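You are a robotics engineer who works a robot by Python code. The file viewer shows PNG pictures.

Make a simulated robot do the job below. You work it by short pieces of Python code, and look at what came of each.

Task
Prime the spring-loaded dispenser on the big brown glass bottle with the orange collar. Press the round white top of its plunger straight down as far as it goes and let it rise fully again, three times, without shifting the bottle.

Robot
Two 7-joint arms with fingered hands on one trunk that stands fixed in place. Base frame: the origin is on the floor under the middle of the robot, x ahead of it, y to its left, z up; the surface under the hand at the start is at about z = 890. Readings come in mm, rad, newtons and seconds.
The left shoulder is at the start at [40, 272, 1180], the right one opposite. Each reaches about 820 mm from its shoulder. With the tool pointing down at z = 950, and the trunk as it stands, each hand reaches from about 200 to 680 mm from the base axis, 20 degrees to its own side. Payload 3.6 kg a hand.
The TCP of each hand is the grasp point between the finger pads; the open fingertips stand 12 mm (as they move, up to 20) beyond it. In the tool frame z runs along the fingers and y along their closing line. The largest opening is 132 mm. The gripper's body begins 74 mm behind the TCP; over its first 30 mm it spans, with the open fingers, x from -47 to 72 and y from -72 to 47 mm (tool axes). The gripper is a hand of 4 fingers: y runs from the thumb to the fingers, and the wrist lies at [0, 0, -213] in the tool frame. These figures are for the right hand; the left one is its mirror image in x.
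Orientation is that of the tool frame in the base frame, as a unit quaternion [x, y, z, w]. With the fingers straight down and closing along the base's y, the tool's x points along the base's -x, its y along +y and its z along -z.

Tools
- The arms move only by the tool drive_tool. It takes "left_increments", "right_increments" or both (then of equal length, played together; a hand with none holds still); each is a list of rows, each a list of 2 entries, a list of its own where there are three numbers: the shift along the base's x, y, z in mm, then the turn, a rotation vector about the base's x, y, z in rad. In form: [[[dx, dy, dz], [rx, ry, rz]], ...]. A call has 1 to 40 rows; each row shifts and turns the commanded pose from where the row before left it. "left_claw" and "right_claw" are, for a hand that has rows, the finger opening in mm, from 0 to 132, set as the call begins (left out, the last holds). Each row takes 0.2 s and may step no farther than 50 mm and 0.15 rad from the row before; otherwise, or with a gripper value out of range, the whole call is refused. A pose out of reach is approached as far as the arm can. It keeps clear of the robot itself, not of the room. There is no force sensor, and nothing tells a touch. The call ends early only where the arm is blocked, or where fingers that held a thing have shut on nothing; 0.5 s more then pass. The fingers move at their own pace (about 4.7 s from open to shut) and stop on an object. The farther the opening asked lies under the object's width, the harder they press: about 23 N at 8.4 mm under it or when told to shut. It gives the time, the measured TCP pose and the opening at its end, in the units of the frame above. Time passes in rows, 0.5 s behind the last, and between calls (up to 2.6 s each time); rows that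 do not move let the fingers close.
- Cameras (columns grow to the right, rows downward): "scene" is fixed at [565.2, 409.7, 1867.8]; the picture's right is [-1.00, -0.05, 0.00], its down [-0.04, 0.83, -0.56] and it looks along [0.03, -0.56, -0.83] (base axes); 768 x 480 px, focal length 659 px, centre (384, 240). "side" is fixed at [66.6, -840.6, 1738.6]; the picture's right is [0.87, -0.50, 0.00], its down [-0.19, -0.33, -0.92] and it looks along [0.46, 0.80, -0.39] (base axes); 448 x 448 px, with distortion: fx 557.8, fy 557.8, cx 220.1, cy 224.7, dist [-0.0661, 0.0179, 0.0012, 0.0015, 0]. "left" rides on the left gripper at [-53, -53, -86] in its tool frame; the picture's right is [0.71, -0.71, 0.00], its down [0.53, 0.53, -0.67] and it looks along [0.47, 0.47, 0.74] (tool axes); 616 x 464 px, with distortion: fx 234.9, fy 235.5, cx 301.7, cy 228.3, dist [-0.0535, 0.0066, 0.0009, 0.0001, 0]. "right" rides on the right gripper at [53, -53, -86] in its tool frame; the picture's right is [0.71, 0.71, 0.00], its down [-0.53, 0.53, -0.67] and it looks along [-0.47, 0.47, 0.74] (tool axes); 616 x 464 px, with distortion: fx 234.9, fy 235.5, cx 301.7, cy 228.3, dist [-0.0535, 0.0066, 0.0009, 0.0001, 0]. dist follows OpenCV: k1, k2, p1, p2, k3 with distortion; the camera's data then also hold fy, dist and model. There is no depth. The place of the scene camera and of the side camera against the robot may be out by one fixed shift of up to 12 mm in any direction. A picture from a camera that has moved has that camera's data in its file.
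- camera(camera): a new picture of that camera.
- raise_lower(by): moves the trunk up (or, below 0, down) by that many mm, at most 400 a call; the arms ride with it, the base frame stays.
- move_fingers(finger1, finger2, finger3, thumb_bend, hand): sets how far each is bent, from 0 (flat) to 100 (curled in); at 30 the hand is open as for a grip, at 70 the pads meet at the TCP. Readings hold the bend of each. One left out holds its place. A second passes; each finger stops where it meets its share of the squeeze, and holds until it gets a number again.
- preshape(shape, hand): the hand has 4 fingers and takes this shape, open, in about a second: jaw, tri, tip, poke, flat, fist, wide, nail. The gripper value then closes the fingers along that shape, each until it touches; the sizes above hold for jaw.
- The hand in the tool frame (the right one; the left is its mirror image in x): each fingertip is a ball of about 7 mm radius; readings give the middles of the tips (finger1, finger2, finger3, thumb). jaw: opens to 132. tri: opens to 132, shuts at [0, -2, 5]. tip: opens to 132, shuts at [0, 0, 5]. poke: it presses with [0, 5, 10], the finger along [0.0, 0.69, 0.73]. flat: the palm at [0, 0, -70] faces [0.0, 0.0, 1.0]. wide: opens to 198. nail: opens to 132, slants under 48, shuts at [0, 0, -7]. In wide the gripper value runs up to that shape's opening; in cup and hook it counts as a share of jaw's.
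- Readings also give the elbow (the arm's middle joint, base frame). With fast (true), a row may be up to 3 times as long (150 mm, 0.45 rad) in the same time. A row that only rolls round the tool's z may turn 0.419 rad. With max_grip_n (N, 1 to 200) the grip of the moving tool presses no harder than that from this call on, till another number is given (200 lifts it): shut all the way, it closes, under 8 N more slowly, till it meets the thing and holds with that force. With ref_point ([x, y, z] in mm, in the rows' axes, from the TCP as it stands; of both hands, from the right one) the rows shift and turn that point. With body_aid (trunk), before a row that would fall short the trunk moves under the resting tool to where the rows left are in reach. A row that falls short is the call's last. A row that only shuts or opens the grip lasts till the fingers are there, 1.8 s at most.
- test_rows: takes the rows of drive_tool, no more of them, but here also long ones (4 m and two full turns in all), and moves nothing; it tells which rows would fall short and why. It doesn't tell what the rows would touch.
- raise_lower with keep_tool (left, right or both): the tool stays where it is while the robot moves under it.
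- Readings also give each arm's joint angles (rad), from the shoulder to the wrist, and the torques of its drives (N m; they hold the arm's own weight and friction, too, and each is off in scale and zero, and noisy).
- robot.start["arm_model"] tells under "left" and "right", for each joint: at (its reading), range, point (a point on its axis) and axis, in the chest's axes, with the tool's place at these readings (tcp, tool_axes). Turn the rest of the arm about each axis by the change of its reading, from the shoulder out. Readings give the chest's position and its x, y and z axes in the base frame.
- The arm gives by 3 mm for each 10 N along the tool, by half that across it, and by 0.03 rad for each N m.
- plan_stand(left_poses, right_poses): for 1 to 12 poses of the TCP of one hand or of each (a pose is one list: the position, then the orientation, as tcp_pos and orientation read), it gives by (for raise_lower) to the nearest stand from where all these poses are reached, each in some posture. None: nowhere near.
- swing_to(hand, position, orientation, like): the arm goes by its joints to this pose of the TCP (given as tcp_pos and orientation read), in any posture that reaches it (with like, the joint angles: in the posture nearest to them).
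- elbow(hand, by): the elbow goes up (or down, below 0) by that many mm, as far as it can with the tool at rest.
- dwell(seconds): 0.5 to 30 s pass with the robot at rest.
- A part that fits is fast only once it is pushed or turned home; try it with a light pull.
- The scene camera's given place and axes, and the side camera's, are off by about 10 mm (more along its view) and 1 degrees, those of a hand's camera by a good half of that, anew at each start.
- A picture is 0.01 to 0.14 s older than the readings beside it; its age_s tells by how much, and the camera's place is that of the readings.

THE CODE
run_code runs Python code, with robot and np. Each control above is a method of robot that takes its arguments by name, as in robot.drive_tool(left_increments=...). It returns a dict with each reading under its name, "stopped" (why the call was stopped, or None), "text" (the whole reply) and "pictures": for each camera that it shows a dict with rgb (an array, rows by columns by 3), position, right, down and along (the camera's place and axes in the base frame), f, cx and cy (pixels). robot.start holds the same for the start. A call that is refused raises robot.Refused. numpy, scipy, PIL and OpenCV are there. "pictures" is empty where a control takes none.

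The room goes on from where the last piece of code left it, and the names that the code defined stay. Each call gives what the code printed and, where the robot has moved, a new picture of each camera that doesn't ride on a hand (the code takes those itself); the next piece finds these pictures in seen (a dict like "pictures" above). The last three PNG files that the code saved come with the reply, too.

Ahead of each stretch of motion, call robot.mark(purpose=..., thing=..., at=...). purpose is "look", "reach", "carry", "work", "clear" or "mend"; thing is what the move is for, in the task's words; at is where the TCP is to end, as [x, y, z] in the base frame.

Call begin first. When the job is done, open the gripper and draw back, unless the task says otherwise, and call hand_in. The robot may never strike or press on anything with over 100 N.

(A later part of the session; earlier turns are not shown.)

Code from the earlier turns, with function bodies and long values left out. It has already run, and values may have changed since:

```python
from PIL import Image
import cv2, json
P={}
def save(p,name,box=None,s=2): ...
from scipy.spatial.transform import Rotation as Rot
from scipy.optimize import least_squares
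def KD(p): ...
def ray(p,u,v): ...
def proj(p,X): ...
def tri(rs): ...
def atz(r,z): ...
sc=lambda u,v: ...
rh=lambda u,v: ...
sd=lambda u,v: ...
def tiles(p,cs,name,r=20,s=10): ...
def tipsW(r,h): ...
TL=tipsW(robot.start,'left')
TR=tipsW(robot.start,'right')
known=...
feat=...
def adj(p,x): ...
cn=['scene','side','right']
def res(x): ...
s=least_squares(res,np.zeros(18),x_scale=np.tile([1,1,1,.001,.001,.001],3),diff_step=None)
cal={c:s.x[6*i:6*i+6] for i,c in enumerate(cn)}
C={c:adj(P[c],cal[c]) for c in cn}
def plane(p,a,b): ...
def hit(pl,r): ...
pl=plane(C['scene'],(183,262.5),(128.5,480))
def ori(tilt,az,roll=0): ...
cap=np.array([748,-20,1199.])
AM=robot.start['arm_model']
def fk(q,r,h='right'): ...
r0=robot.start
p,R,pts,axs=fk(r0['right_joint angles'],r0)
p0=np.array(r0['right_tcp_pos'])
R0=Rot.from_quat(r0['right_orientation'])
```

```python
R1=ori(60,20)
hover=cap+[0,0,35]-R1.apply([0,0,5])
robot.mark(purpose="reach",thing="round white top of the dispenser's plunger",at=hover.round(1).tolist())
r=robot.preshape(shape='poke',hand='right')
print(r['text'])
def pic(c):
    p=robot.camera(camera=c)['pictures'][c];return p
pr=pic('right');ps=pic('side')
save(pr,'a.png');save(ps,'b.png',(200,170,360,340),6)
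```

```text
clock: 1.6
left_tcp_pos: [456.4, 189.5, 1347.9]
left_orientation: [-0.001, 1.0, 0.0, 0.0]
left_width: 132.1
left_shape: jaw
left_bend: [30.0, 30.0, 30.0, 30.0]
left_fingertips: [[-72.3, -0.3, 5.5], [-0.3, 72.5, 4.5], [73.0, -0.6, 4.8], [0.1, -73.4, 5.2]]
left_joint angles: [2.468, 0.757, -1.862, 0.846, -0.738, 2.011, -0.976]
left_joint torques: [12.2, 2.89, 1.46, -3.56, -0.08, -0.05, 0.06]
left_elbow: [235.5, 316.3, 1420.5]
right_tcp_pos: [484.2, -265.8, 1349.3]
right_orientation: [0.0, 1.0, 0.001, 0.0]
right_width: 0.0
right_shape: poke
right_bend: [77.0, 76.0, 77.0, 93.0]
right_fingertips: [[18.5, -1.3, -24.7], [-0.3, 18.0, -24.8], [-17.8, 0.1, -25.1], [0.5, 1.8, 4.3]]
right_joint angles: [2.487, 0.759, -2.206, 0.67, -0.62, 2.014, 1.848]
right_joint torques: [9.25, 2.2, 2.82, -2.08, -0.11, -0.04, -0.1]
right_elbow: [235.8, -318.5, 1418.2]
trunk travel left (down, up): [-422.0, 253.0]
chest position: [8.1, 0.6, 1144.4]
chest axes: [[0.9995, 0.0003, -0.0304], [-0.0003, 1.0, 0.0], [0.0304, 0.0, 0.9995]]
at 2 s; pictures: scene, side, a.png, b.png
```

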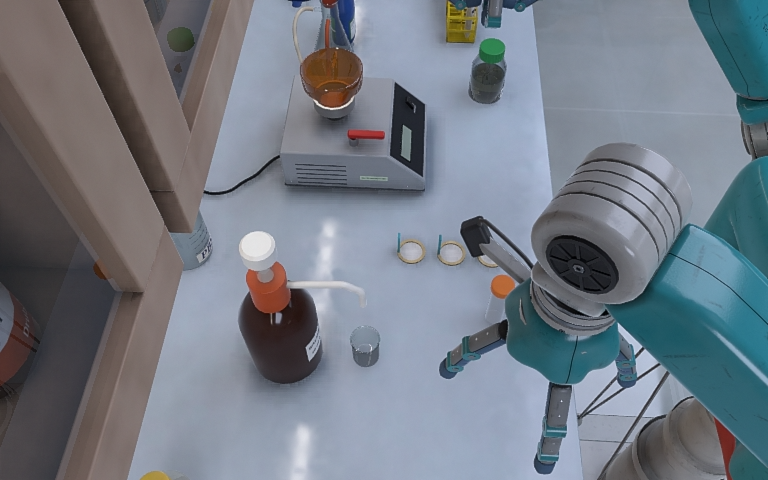

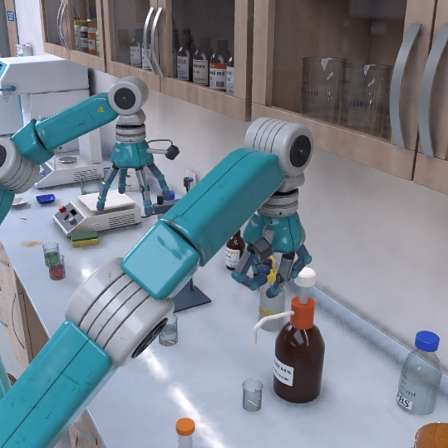

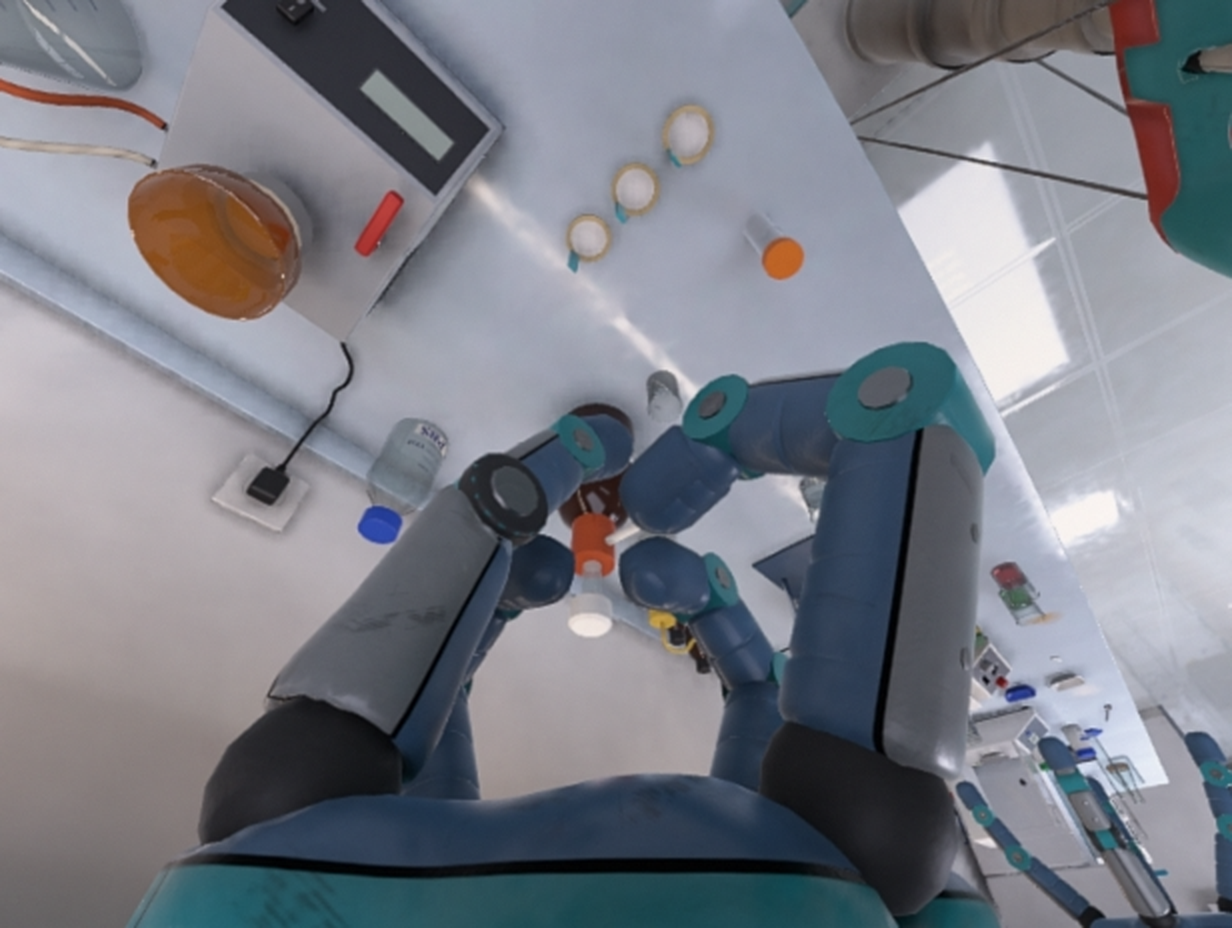

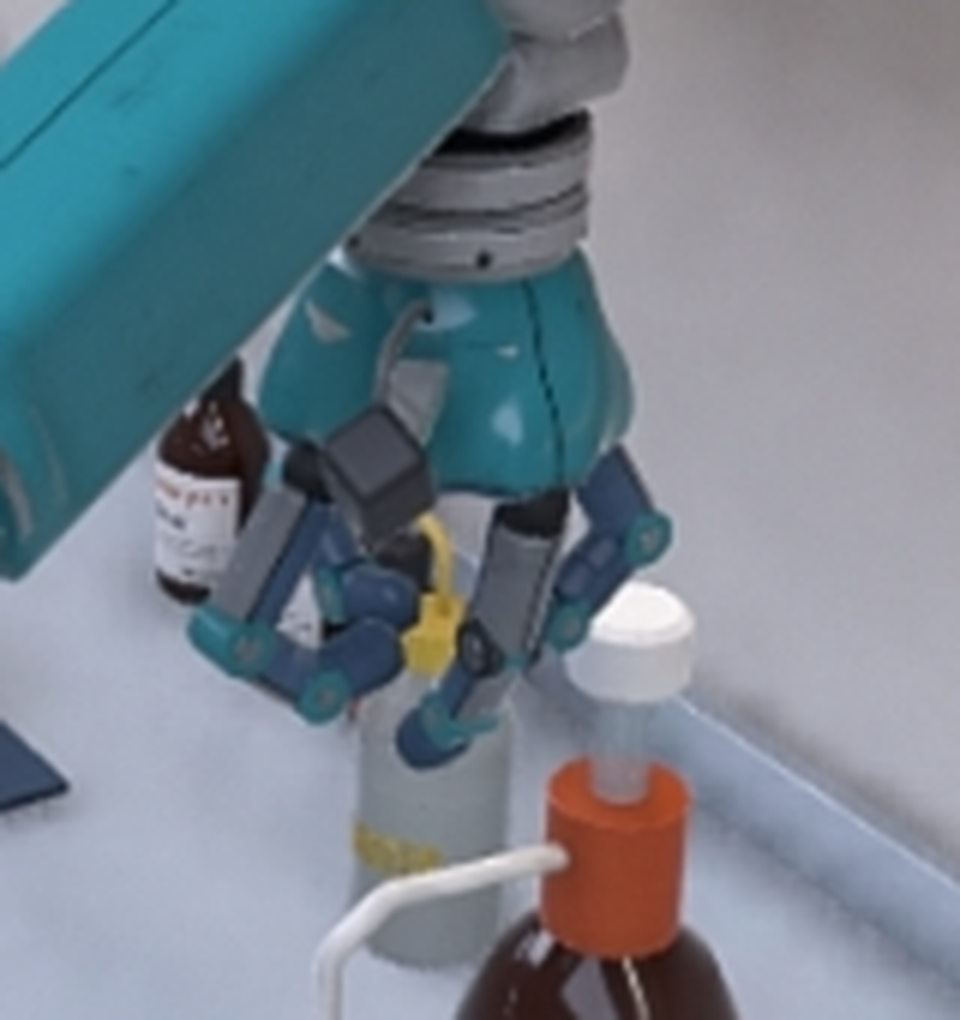

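```python
Rt=Rot.from_quat(r['right_orientation']);pt=np.array(r['right_tcp_pos'])
cr=adj(pr,cal['right'])
def totool(X):return Rt.inv().apply(X-pt)
for nm,uv in [('PIP',(885,387)),('DIP',(712,405))]:
    for c in (pr,cr):
        print(nm,totool(hit((pt+Rt.apply([0,-7,0]),Rt.apply([0,1,0])),ray(c,uv[0]/2,uv[1]/2))))
for nm,uv in [('PIP',(243,650)),('DIP',(322,698))]:
    print(nm,totool(hit((pt+Rt.apply([0,-7,0]),Rt.apply([0,1,0])),ray(C['side'],200+uv[0]/6,170+uv[1]/6))))
for nm,uv in [('tPIP',(510,495)),('tDIP',(582,441))]:
    print(nm,totool(hit((pt+Rt.apply([7,0,0]),Rt.apply([1,0,0])),ray(cr,uv[0]/2,uv[1]/2))))
print('cap',tri([ray(C['scene'],220+218/6,215+175/6),ray(C['right'],255+241/6,175+826/6),ray(C['side'],200+632/6,170+612/6)]))
d=lambda c,X:(np.array(X)-C[c]['position'])@C[c]['along']
print('cap dia',(331-113)/6*d('scene',cap)/659.4,'flat',(308-128)/6*d('scene',cap)/659.4,'collar',(398-157)/6*d('scene',[748,-20,1125])/659.4)
th=np.linspace(0,2*np.pi,100)
def circ(c,rad):return np.array(c)+np.c_[rad*np.cos(th),rad*np.sin(th),0*th]
for z in [1177,1175,1173,1171]:
    print(z,(proj(C['side'],circ([748,-20,z],21.5))[:,1].max()-170)*6,(proj(C['scene'],circ([748,-20,z],21.5))[:,1].max()-215)*6)
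P0=dict(scene=P['scene'],side=ps)
```

```text
PIP [ 55.01  -7.   -36.62]
PIP [ 55.14  -7.   -35.48]
DIP [ 32.42  -7.   -18.3 ]
DIP [ 33.21  -7.   -17.92]
PIP [ 57.04  -7.   -36.97]
DIP [ 35.5   -7.   -18.87]
tPIP [  7.   -25.92 -34.11]
tDIP [  7.   -12.58 -10.23]
cap (array([ 747.88,  -20.12, 1198.63]), [1.1, 0.2, 1.1])
cap dia 43.59541329633642 flat 35.99621281348878 collar 51.92254177157552
1177 695.3846358251312 327.1707001244446
1175 700.4599068649713 332.3725450611681
1173 705.5281447803861 337.55289796298655
1171 710.5893597014502 342.711891750621
at 2 s; pictures: none, as the robot has not moved
```

```python
hdir=np.array([np.cos(np.radians(20)),np.sin(np.radians(20)),0])
tipT=np.array([0,2,4.5])
hover=cap-3*hdir+[0,0,7+18]-R1.apply(tipT)
def ease(n,k=3):
    w=np.minimum(np.minimum(np.arange(1,n+1),np.arange(n,0,-1))/(k+1.),1);return w/w.sum()
cmd_p=np.array(r['right_tcp_pos']);cmd_R=Rot.from_quat(r['right_orientation'])
rv=(R1*cmd_R.inv()).as_rotvec();n=19;w=ease(n);s_=np.r_[0,np.cumsum(w)]
path=cmd_p+np.outer(s_,hover-cmd_p);path[:,2]+=12*np.sin(np.pi*s_**3)
rows=[[(path[i+1]-path[i]).tolist(),(rv*w[i]).tolist()] for i in range(n)]
print(hover,np.linalg.norm(rv)*w.max())
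for i in range(12,n+1):
    Ri=Rot.from_rotvec(rv*s_[i])*cmd_R
    print(i,[(path[i]+Ri.apply(x)-cap).round() for x in ([0,2,4.5],[0,34,-18],[-34,0,-18],[0,56,-36])])
t=robot.test_rows(right_increments=rows);print(t['text'])
if 'every row is in reach' in t['text']:
    robot.mark(purpose="reach",thing="round white top of the dispenser's plunger",at=hover.round(1).tolist())
    r=robot.drive_tool(right_increments=rows);print(r['text'])
    cmd_p=hover.copy();cmd_R=R1
    pr=pic('right');ps=pic('side');pc=pic('scene')
    save(pr,'a.png');save(ps,'b.png',(220,210,360,350),7);save(pc,'c.png',(200,150,380,330),6)
```

```text
[ 742.46  -22.02 1227.98] 0.13141224787669367
12 [array([-93., -85.,  75.]), array([-130.,  -73.,   72.]), array([-97., -54., 101.]), array([-157.,  -65.,   71.])]
13 [array([-76., -70.,  70.]), array([-114.,  -62.,   63.]), array([-86., -38.,  94.]), array([-142.,  -57.,   60.])]
14 [array([-60., -55.,  63.]), array([-98., -51.,  54.]), array([-74., -23.,  85.]), array([-126.,  -49.,   49.])]
15 [array([-44., -39.,  55.]), array([-81., -40.,  43.]), array([-62.,  -9.,  75.]), array([-109.,  -41.,   37.])]
16 [array([-27., -24.,  45.]), array([-63., -30.,  31.]), array([-50.,   5.,  62.]), array([-90., -34.,  23.])]
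17 [array([-15., -13.,  36.]), array([-50., -21.,  20.]), array([-41.,  15.,  51.]), array([-76., -28.,  11.])]
18 [array([-7., -5., 29.]), array([-41., -16.,  13.]), array([-35.,  21.,  42.]), array([-66., -24.,   3.])]
19 [array([-3., -1., 25.]), array([-36., -13.,   9.]), array([-32.,  25.,  38.]), array([-61., -22.,  -2.])]
every row is in reach
right fingertips at the last pose, as now bent (base frame): [[726.0, -48.0, 1242.0], [711.0, -34.0, 1226.0], [713.0, -14.0, 1242.0], [742.0, -23.0, 1225.0]]
clock: 6.4
left_tcp_pos: [456.4, 189.7, 1348.5]
left_orientation: [-0.001, 1.0, 0.0, 0.0]
left_width: 132.1
left_shape: jaw
left_bend: [30.0, 30.0, 30.0, 30.0]
left_fingertips: [[-72.3, -0.3, 5.5], [-0.3, 72.5, 4.5], [73.0, -0.6, 4.8], [0.1, -73.4, 5.2]]
left_joint angles: [2.468, 0.757, -1.862, 0.843, -0.738, 2.012, -0.977]
left_joint torques: [12.11, 2.95, 1.42, -3.46, -0.07, -0.07, 0.07]
left_elbow: [235.5, 316.3, 1420.5]
right_tcp_pos: [741.0, -24.2, 1229.7]
right_orientation: [0.709, -0.496, 0.288, -0.411]
right_width: 0.0
right_shape: poke
right_bend: [77.0, 77.0, 77.0, 91.0]
right_fingertips: [[18.6, 0.3, -27.0], [0.5, 18.7, -26.2], [-19.1, -0.9, -27.1], [0.1, 0.4, 5.7]]
right_joint angles: [2.11, 0.435, -1.915, 0.784, -1.253, 0.592, 0.545]
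right_joint torques: [12.49, 5.29, 3.57, -2.31, -0.38, -0.54, -0.1]
right_elbow: [319.4, -241.8, 1317.5]
right joints allow a turn about the tool's z of: [2.793, -3.491]
trunk travel left (down, up): [-422.0, 253.0]
chest position: [8.2, 0.6, 1144.5]
chest axes: [[0.9995, 0.0001, -0.0304], [-0.0001, 1.0, 0.0], [0.0304, 0.0, 0.9995]]
at 6 s; pictures: scene, side, a.png, b.png, c.png
```

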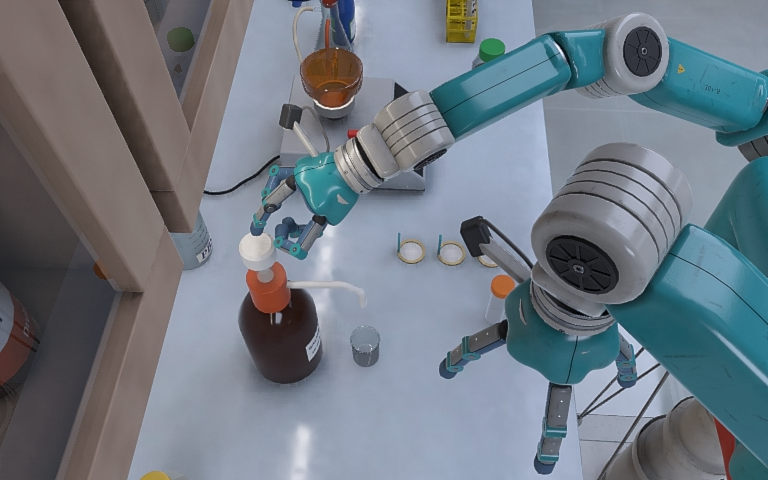

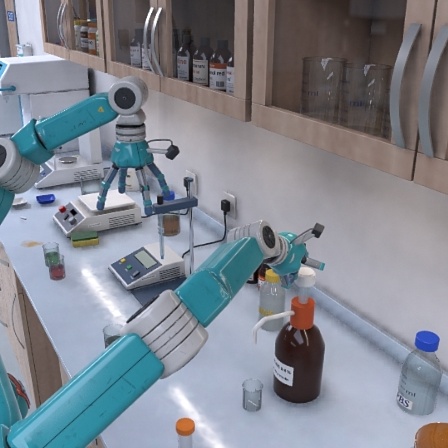

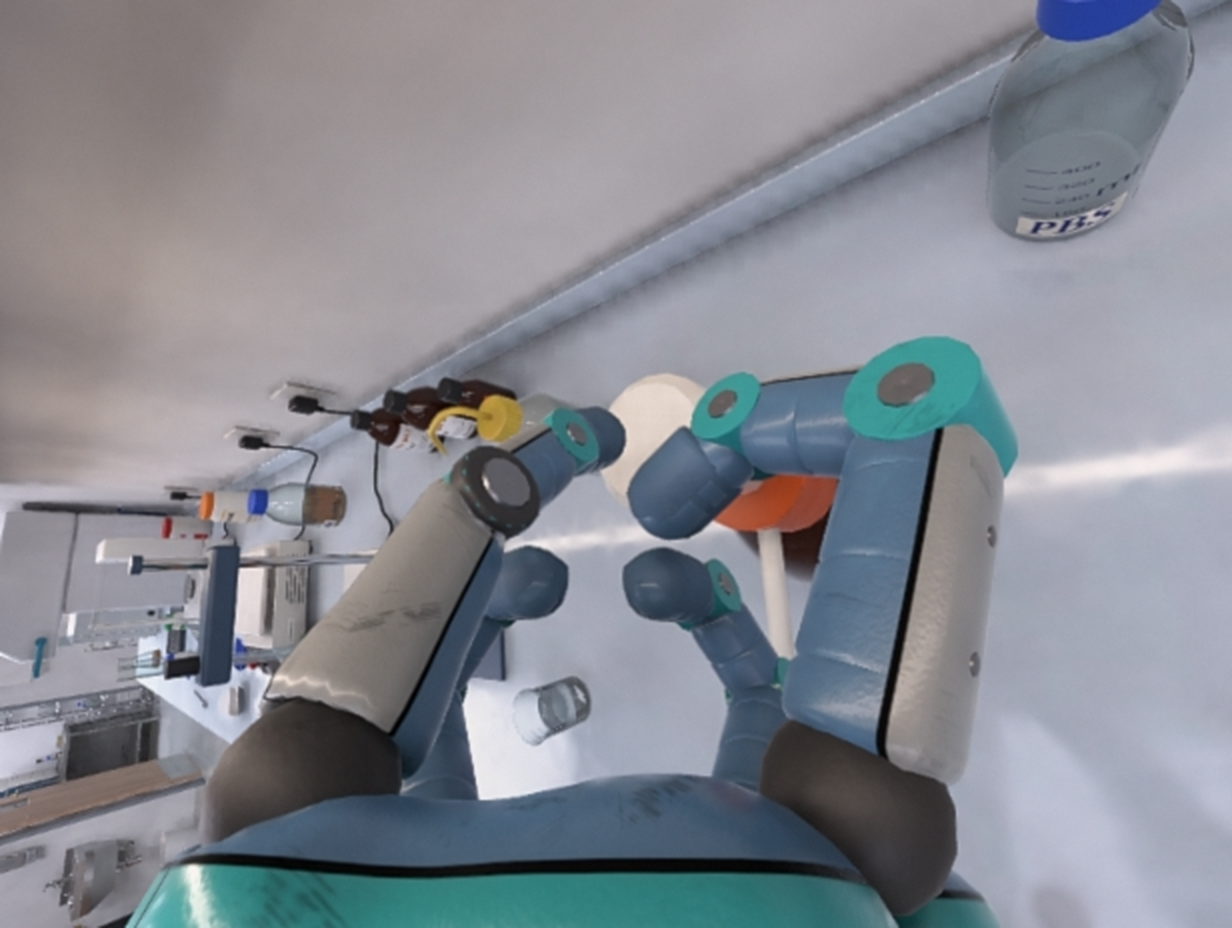

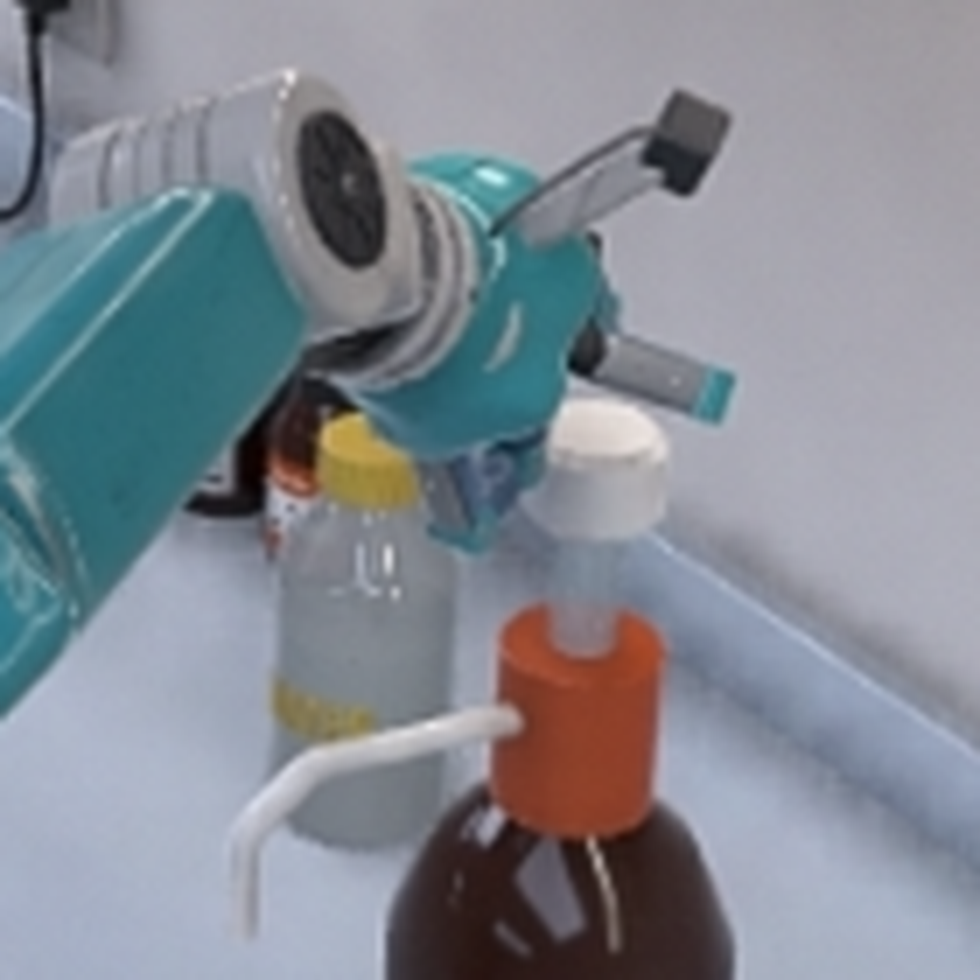

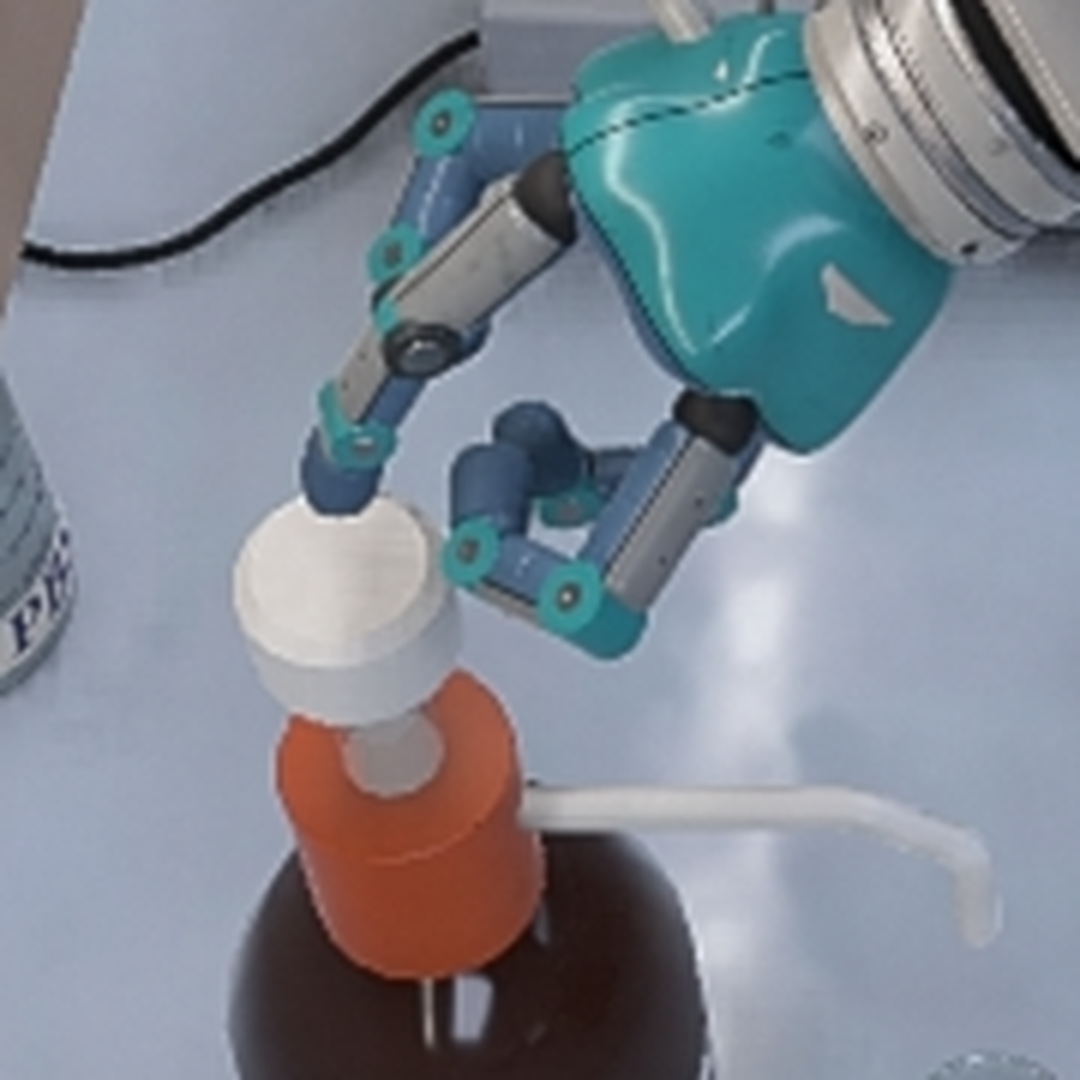

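```python
from PIL import ImageDraw
def over(p,c,name,box,s,sets):
    im=Image.fromarray(np.asarray(p['rgb']).astype(np.uint8)).crop(box);im=im.resize((im.width*s,im.height*s),Image.BICUBIC)
    dr=ImageDraw.Draw(im)
    for X,col in sets:
        for u,v in (proj(adj(p,cal[c]),X)-box[:2])*s:dr.ellipse((u-1.5,v-1.5,u+1.5,v+1.5),fill=col)
    im.save(name)
T=tipsW(r,'right');print(T)
sets=[(circ(cap,18)[::3],'red'),(circ(cap-[0,0,4],22)[::3],'blue'),(circ([748,-20,1125],26)[::3],'green'),(T,'yellow')]
over(pr,'right','a.png',(270,160,440,310),6,sets);over(pc,'scene','b.png',(225,195,325,305),9,sets);over(ps,'side','c.png',(270,245,340,335),10,sets)
print(robot.camera(camera='right').keys())
for i in range(4):
    x=robot.camera(camera='right');print(x.get('right_joint torques'),x.get('right_tcp_pos'),x.get('clock'))
r_h=r
```

```text
[[ 725.21  -49.74 1242.86]
 [ 711.08  -35.64 1226.48]
 [ 712.78  -14.15 1243.92]
 [ 745.5   -22.67 1226.52]]
dict_keys(['stopped', 'text', 'taken', 'pictures'])
None None None
None None None
None None None
None None None
at 6 s; pictures: a.png, b.png, c.png
```

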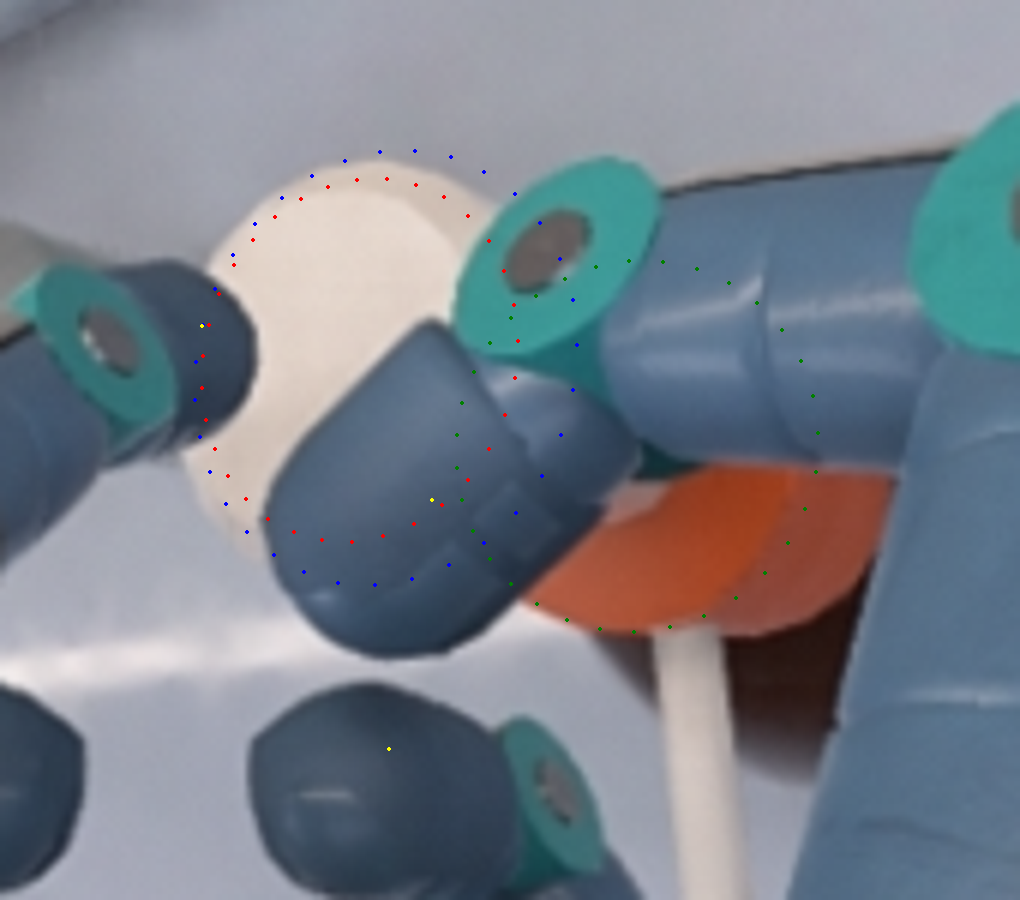

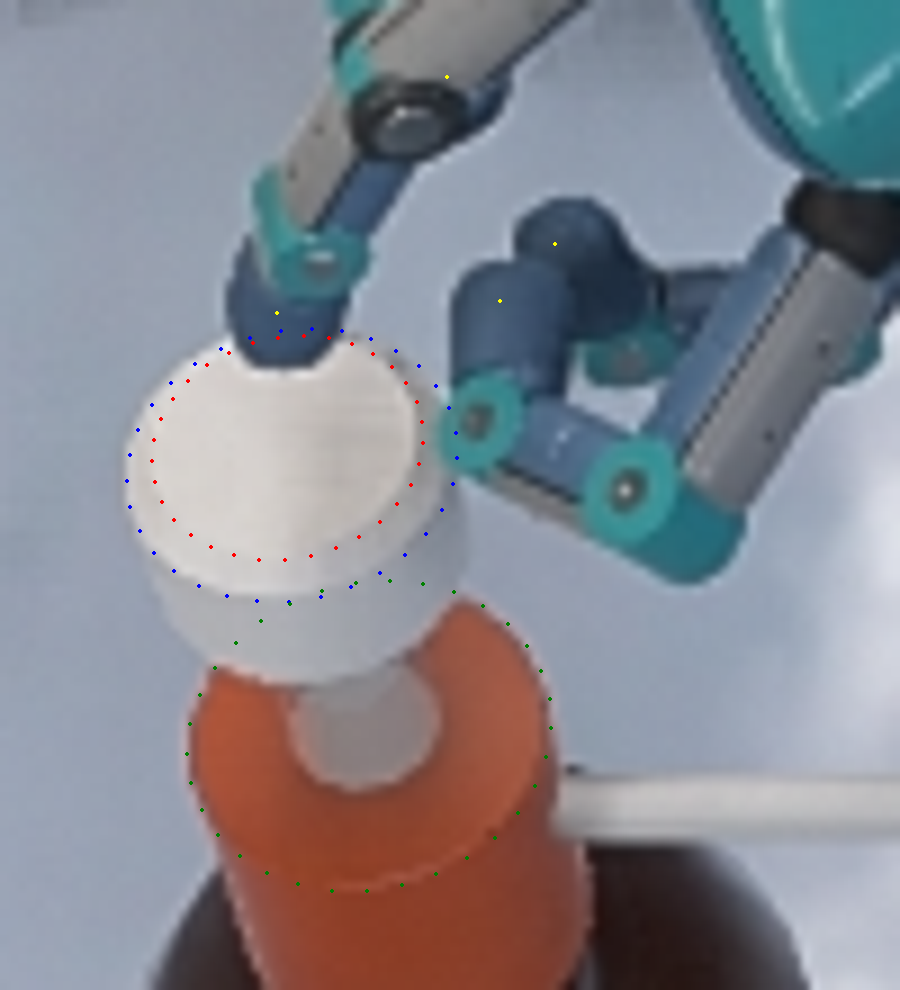

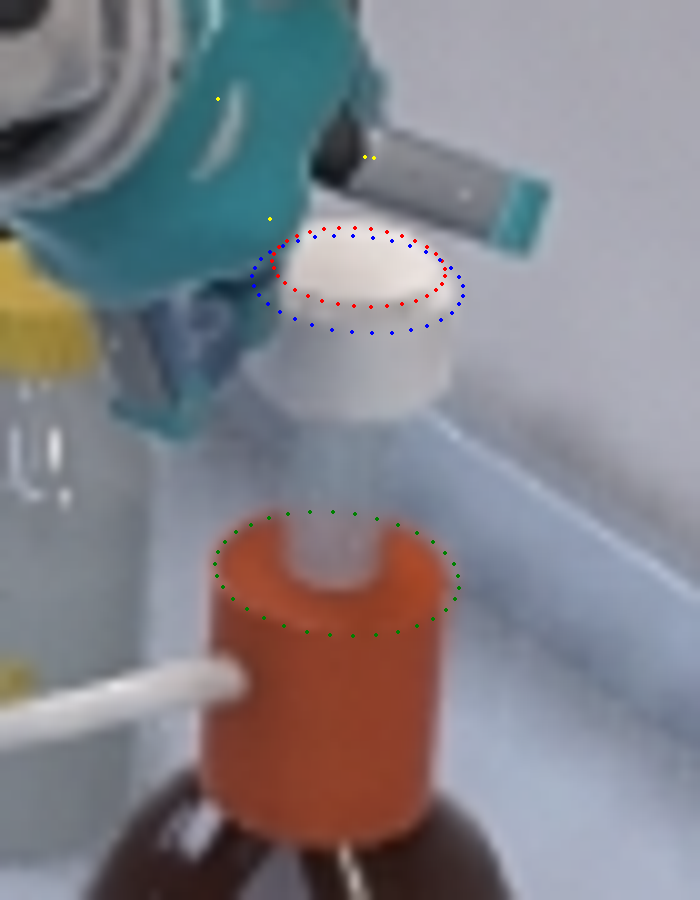

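```python
log=[]
def force(r,ref):
    p,R,pts,axs=fk(r['right_joint angles'],r)
    tip=p+R@np.array(r['right_fingertips'][3])
    J=np.cross(axs,tip-pts)/1000
    dt=np.array(r['right_joint torques'])-ref['right_joint torques']
    W=1/np.array([.6,.6,.4,.4,.1,.1,.1])
    return -np.linalg.lstsq(J*W[:,None],dt*W,rcond=None)[0], round(float(-((J[:,2]*W)@(dt*W))/((J[:,2]*W)@(J[:,2]*W))),1)
def go(ds):
    global cmd_p,r
    r=robot.drive_tool(right_increments=[[list(map(float,d)),[0,0,0]] for d in ds])
    cmd_p=cmd_p+np.sum(ds,axis=0)
    e=dict(r=r,cmd=cmd_p.copy(),scene=pic('scene'),side=pic('side'),right=pic('right'));log.append(e)
    print('t',r['clock'],'stopped',r['stopped'],'cmd',cmd_p,'tcp',r['right_tcp_pos'],'thumb',tipsW(r,'right')[3],r['right_fingertips'][3],r['right_bend'],'\n  tq',r['right_joint torques'],'F',force(r,r_h))
    return e
def show(e,dz):
    sets=[(circ(cap-[0,0,4+dz],22)[::5],'blue'),(circ([748,-20,1125],26)[::5],'green')]
    over(e['scene'],'scene','b.png',(225,200,385,390),6,sets);over(e['side'],'side','c.png',(235,250,345,420),6,sets);save(e['right'],'a.png',(220,130,480,350),4)
robot.mark(purpose="work",thing="round white top of the dispenser's plunger",at=[741.5,-20,1160])
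e=go([[-.4,.8,-4],[-.6,1.2,-6]]+[[0,0,-5]]*6+[[0,0,-3]])
show(e,20)
```

```text
t 8.8 stopped None cmd [ 741.46  -20.02 1184.98] tcp [738.7, -21.2, 1189.9] thumb [ 744.36  -18.5  1187.73] [-0.6, -1.2, 6.5] [77.0, 77.0, 77.0, 88.0] 
  tq [11.02, 4.64, 3.1, -1.57, -0.15, -0.06, -0.09] F (array([1.78, 0.76, 2.09]), 2.7)
at 9 s; pictures: scene, side, b.png, c.png, a.png
```

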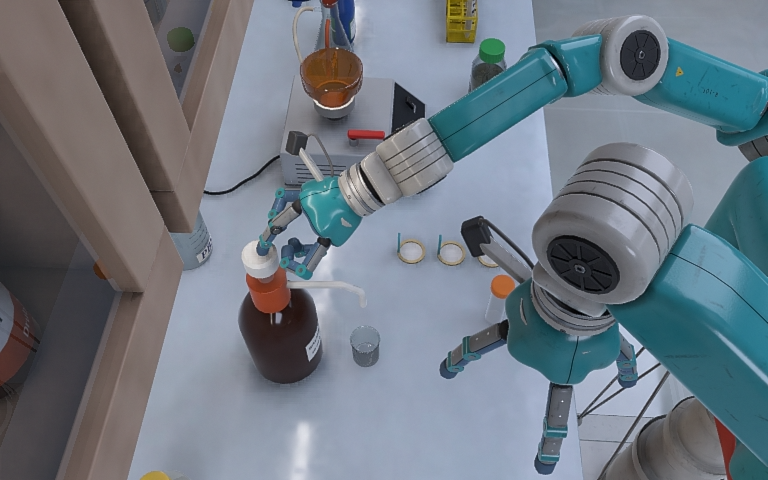

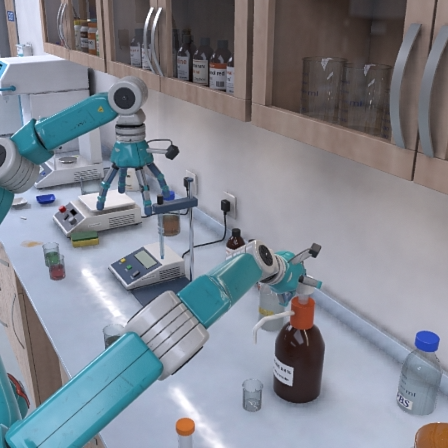

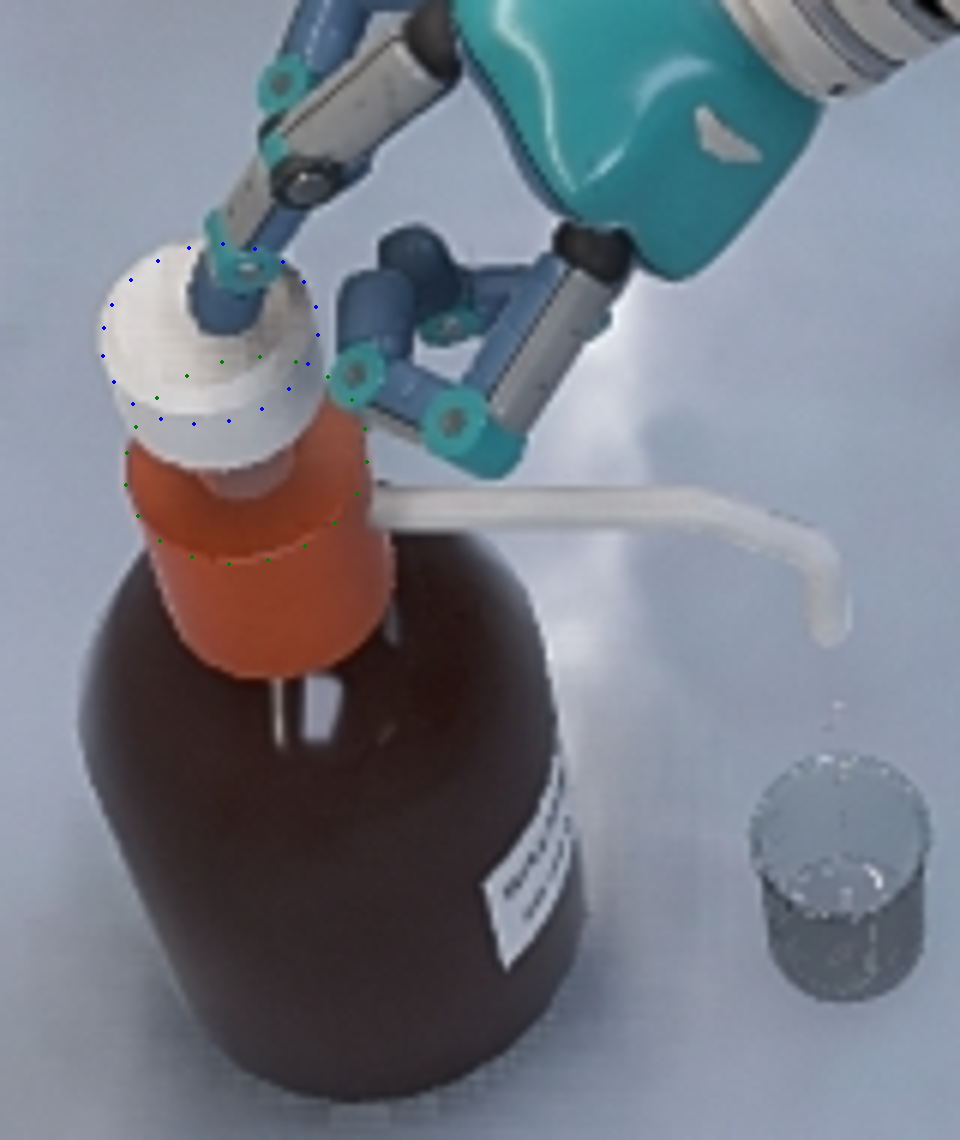

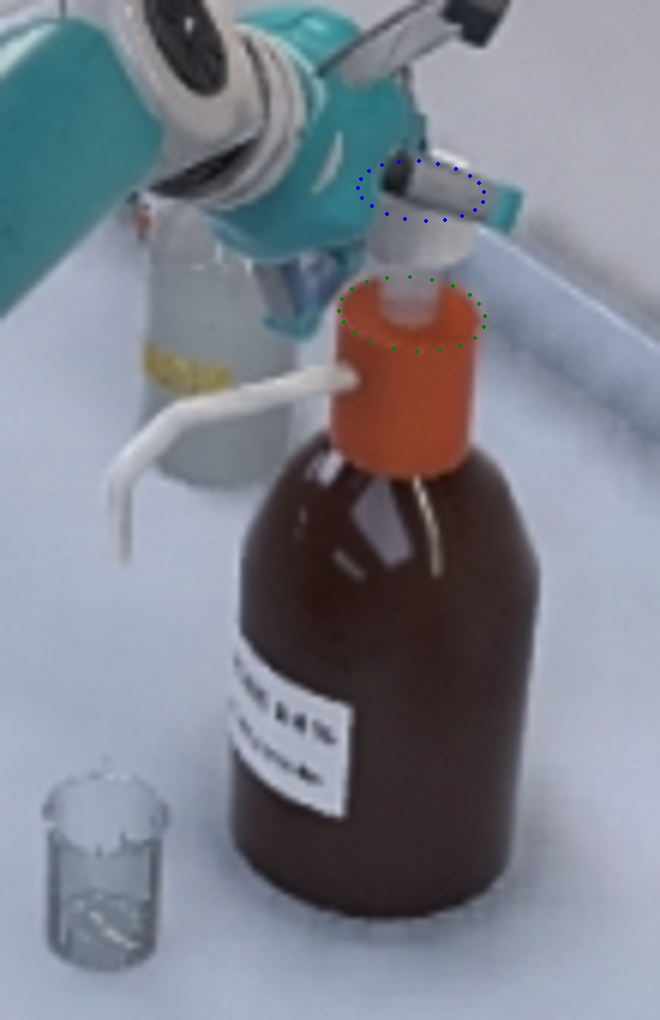

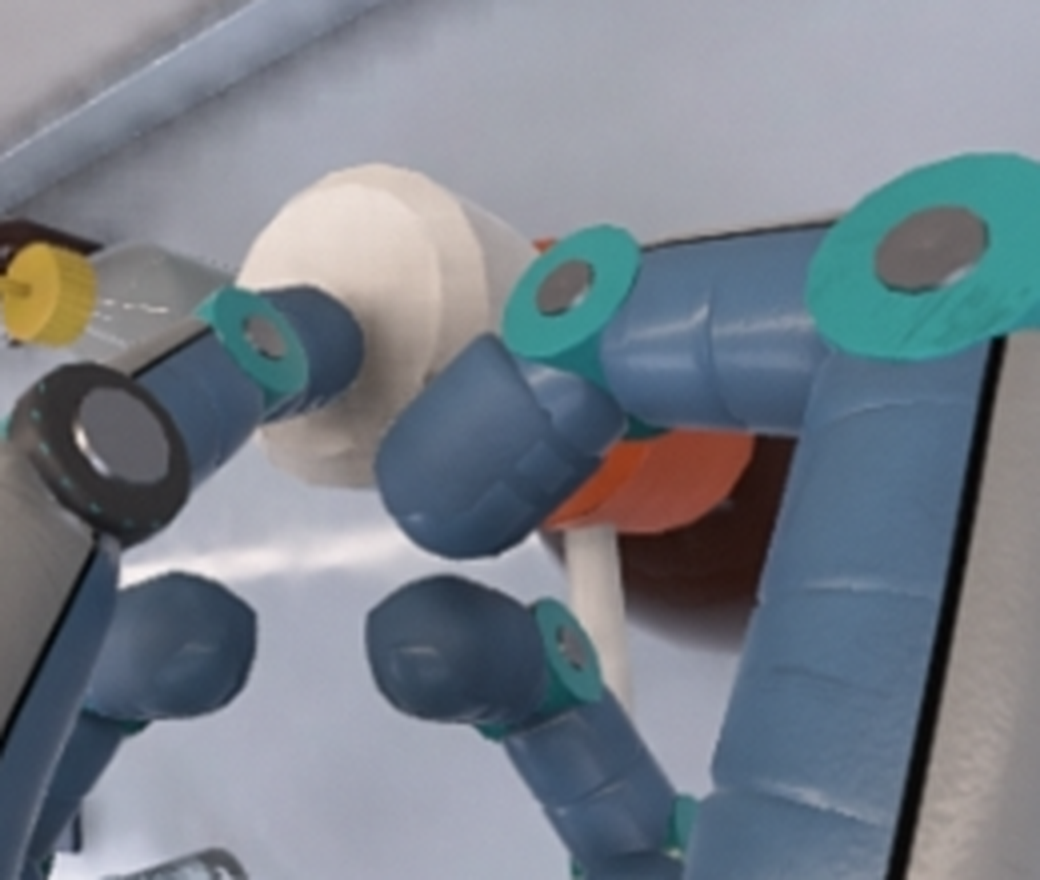

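```python
from scipy.ndimage import map_coordinates
def capdz(p):
    # lower front rim of the cap and edge of its chamfer, in the scene picture
    c=adj(p,cal['scene']);g=np.asarray(p['rgb']).astype(float)[:,:,1:].mean(2)
    a=np.radians(np.linspace(65,135,25));dzs=np.arange(-5,55,.1);o=[]
    for dz in dzs:
        uv=proj(c,np.c_[748+21.5*np.cos(a),-20+21.5*np.sin(a),0*a+1174-dz])-.5
        f=lambda k:map_coordinates(g,[uv[:,1]+k,uv[:,0]],order=1).mean()
        o.append(f(-.6)+f(-1.2)-f(.6)-f(1.2))
    return round(float(dzs[np.argmax(o)]),1)
def shift(p,c,box):
    a=cv2.cvtColor(np.asarray(P0[c]['rgb']).astype(np.uint8),cv2.COLOR_RGB2GRAY)[box[1]:box[3],box[0]:box[2]].astype(np.float32)
    b=cv2.cvtColor(np.asarray(p['rgb']).astype(np.uint8),cv2.COLOR_RGB2GRAY)[box[1]:box[3],box[0]:box[2]].astype(np.float32)
    return cv2.findTransformECC(a,b,np.eye(2,3,dtype=np.float32),cv2.MOTION_TRANSLATION)[1][:,2]
z0=capdz(P0['scene'])
def rep(e):print('  cap down',round(capdz(e['scene'])-z0,1),'bottle px',shift(e['scene'],'scene',(230,305,335,390)),shift(e['side'],'side',(268,335,332,410)))
print(z0,capdz(pc));rep(e)
print('spout',tri([ray(C['scene'],220+730/6,215+415/6),ray(C['side'],220+270/6,270+297/6)]),tri([ray(C['scene'],220+405/6,215+420/6),ray(C['side'],220+435/6,270+258/6)]))
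e=go([[0,0,-4]]*3);rep(e);show(e,capdz(e['scene'])-z0)
```

```text
0.2 0.2
  cap down 17.8 bottle px [ 0.06 -0.02] [-0.03  0.02]
spout (array([ 649.49,  -20.43, 1113.33]), [1.2, 1.2]) (array([ 721.35,  -19.1 , 1106.31]), [1.1, 1.1])
t 11.0 stopped None cmd [ 741.46  -20.02 1172.98] tcp [739.1, -21.6, 1178.1] thumb [ 744.03  -19.17 1176.37] [-0.6, -1.2, 5.6] [77.0, 77.0, 77.0, 88.0] 
  tq [9.54, 3.87, 2.78, -1.76, 0.15, 0.38, -0.22] F (array([3.14, 1.66, 3.78]), 5.0)
  cap down 29.0 bottle px [ 0.08 -0.05] [-0.03  0.03]
at 11 s; pictures: scene, side, b.png, c.png, a.png
```

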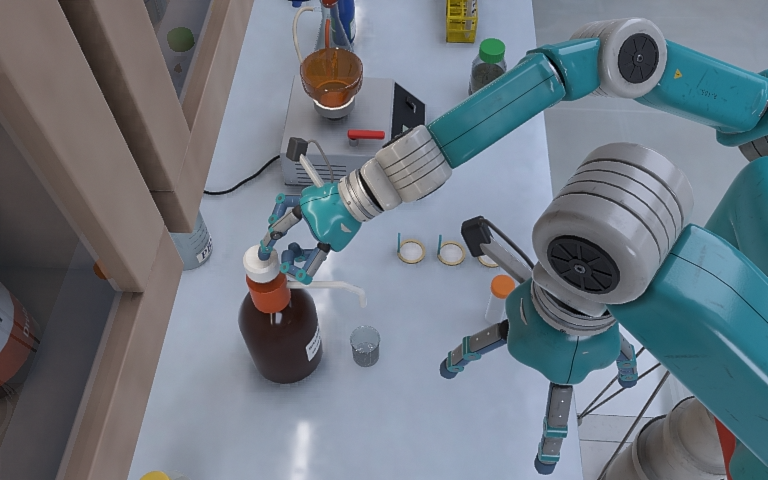

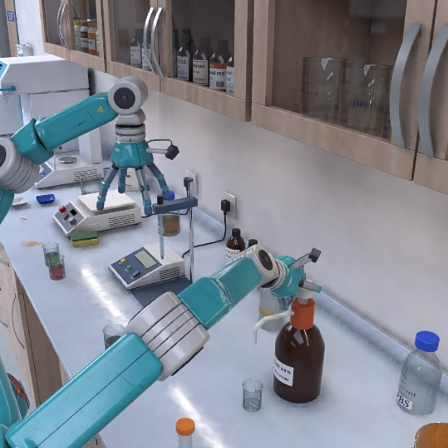

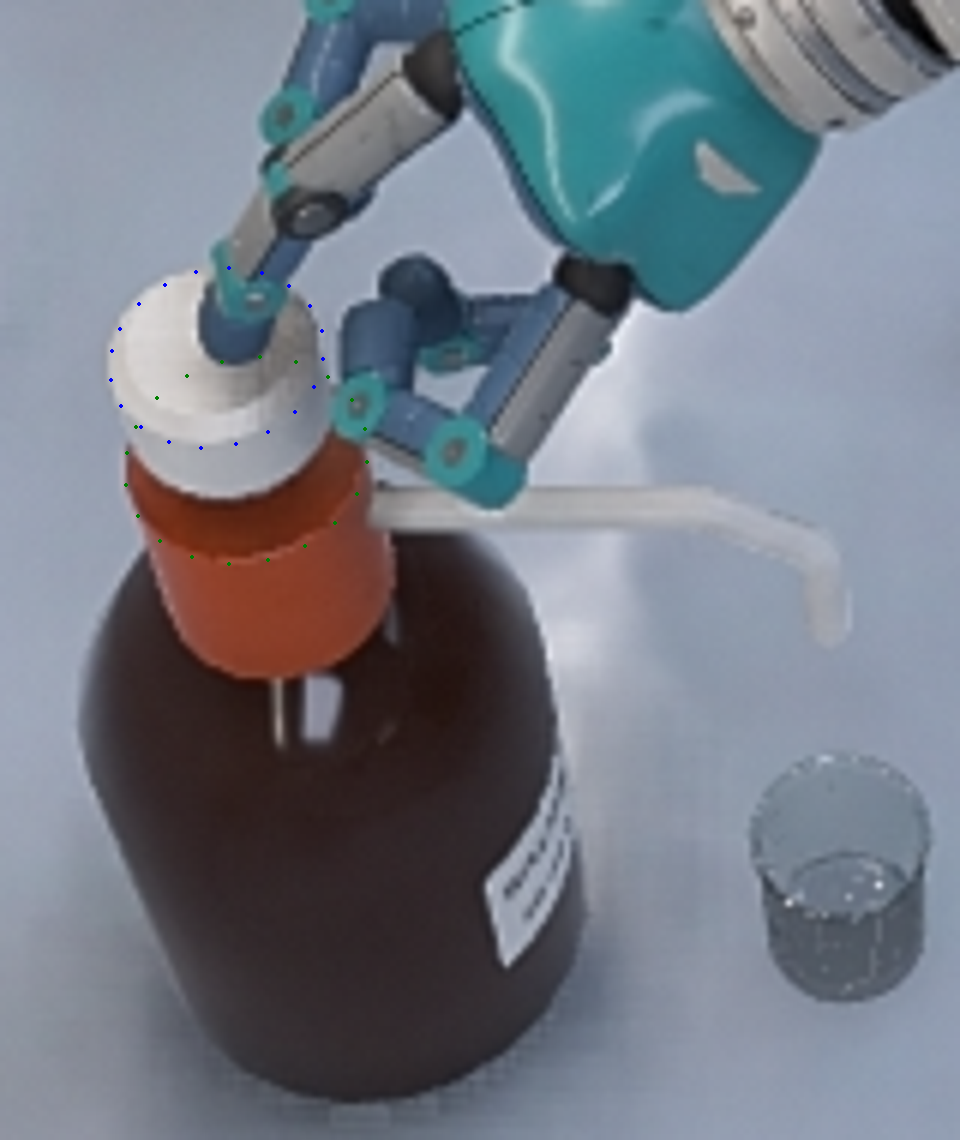

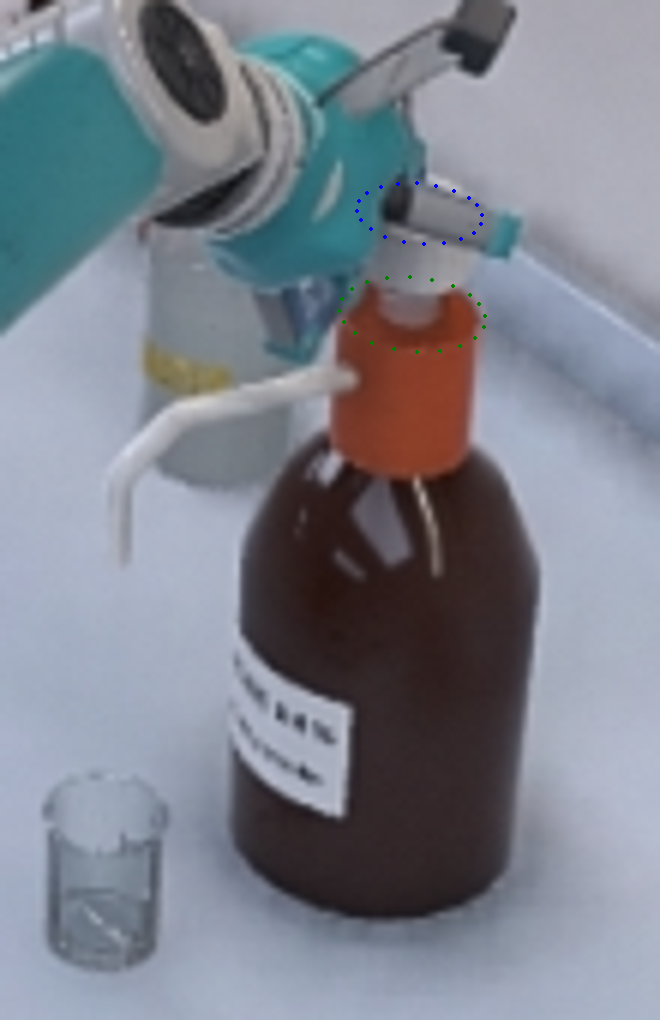

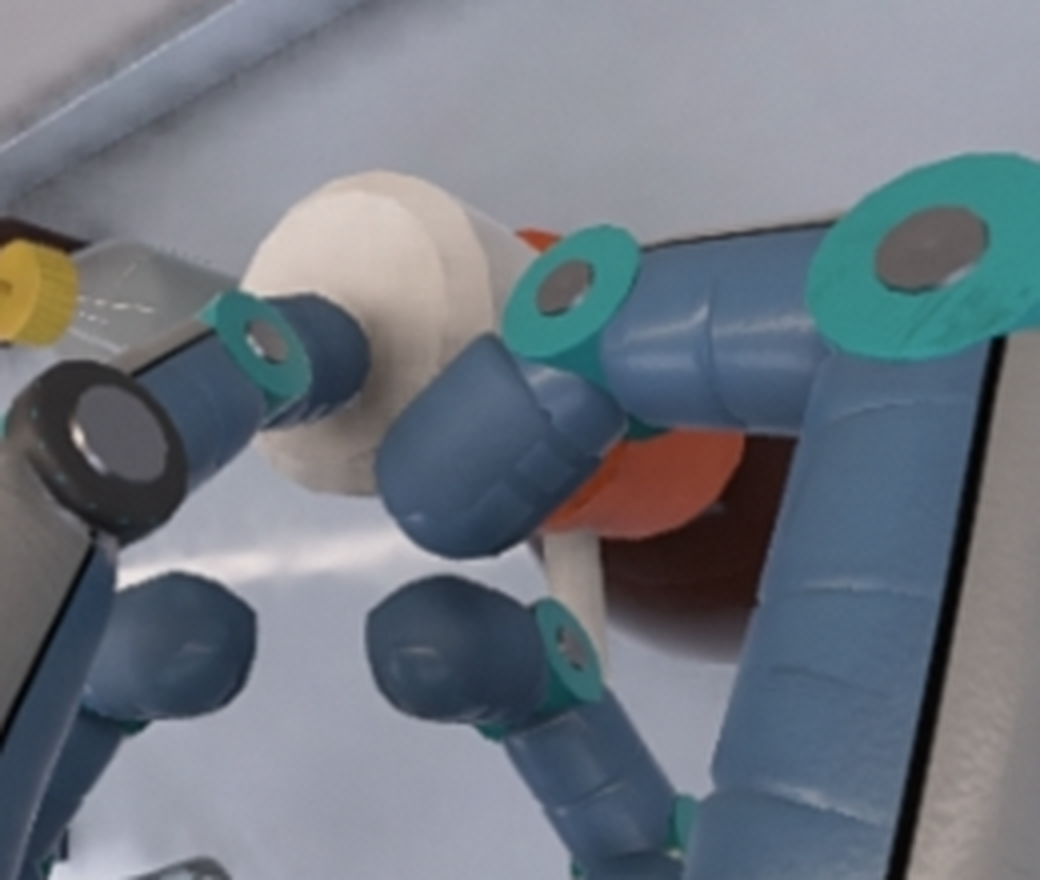

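```python
e=go([[0,0,-4],[0,0,-3],[0,0,-3]]);rep(e);show(e,capdz(e['scene'])-z0)
```

```text
t 13.0 stopped None cmd [ 741.46  -20.02 1162.98] tcp [736.8, -22.8, 1171.2] thumb [ 741.63  -20.82 1168.84] [-0.2, -0.5, 5.7] [77.0, 77.0, 77.0, 90.0] 
  tq [7.99, 2.96, 1.53, -0.29, 0.31, 0.7, -0.08] F (array([2.85, 1.63, 6.79]), 8.0)
  cap down 34.9 bottle px [ 0.08 -0.06] [-0.04  0.04]
at 13 s; pictures: scene, side, b.png, c.png, a.png
```

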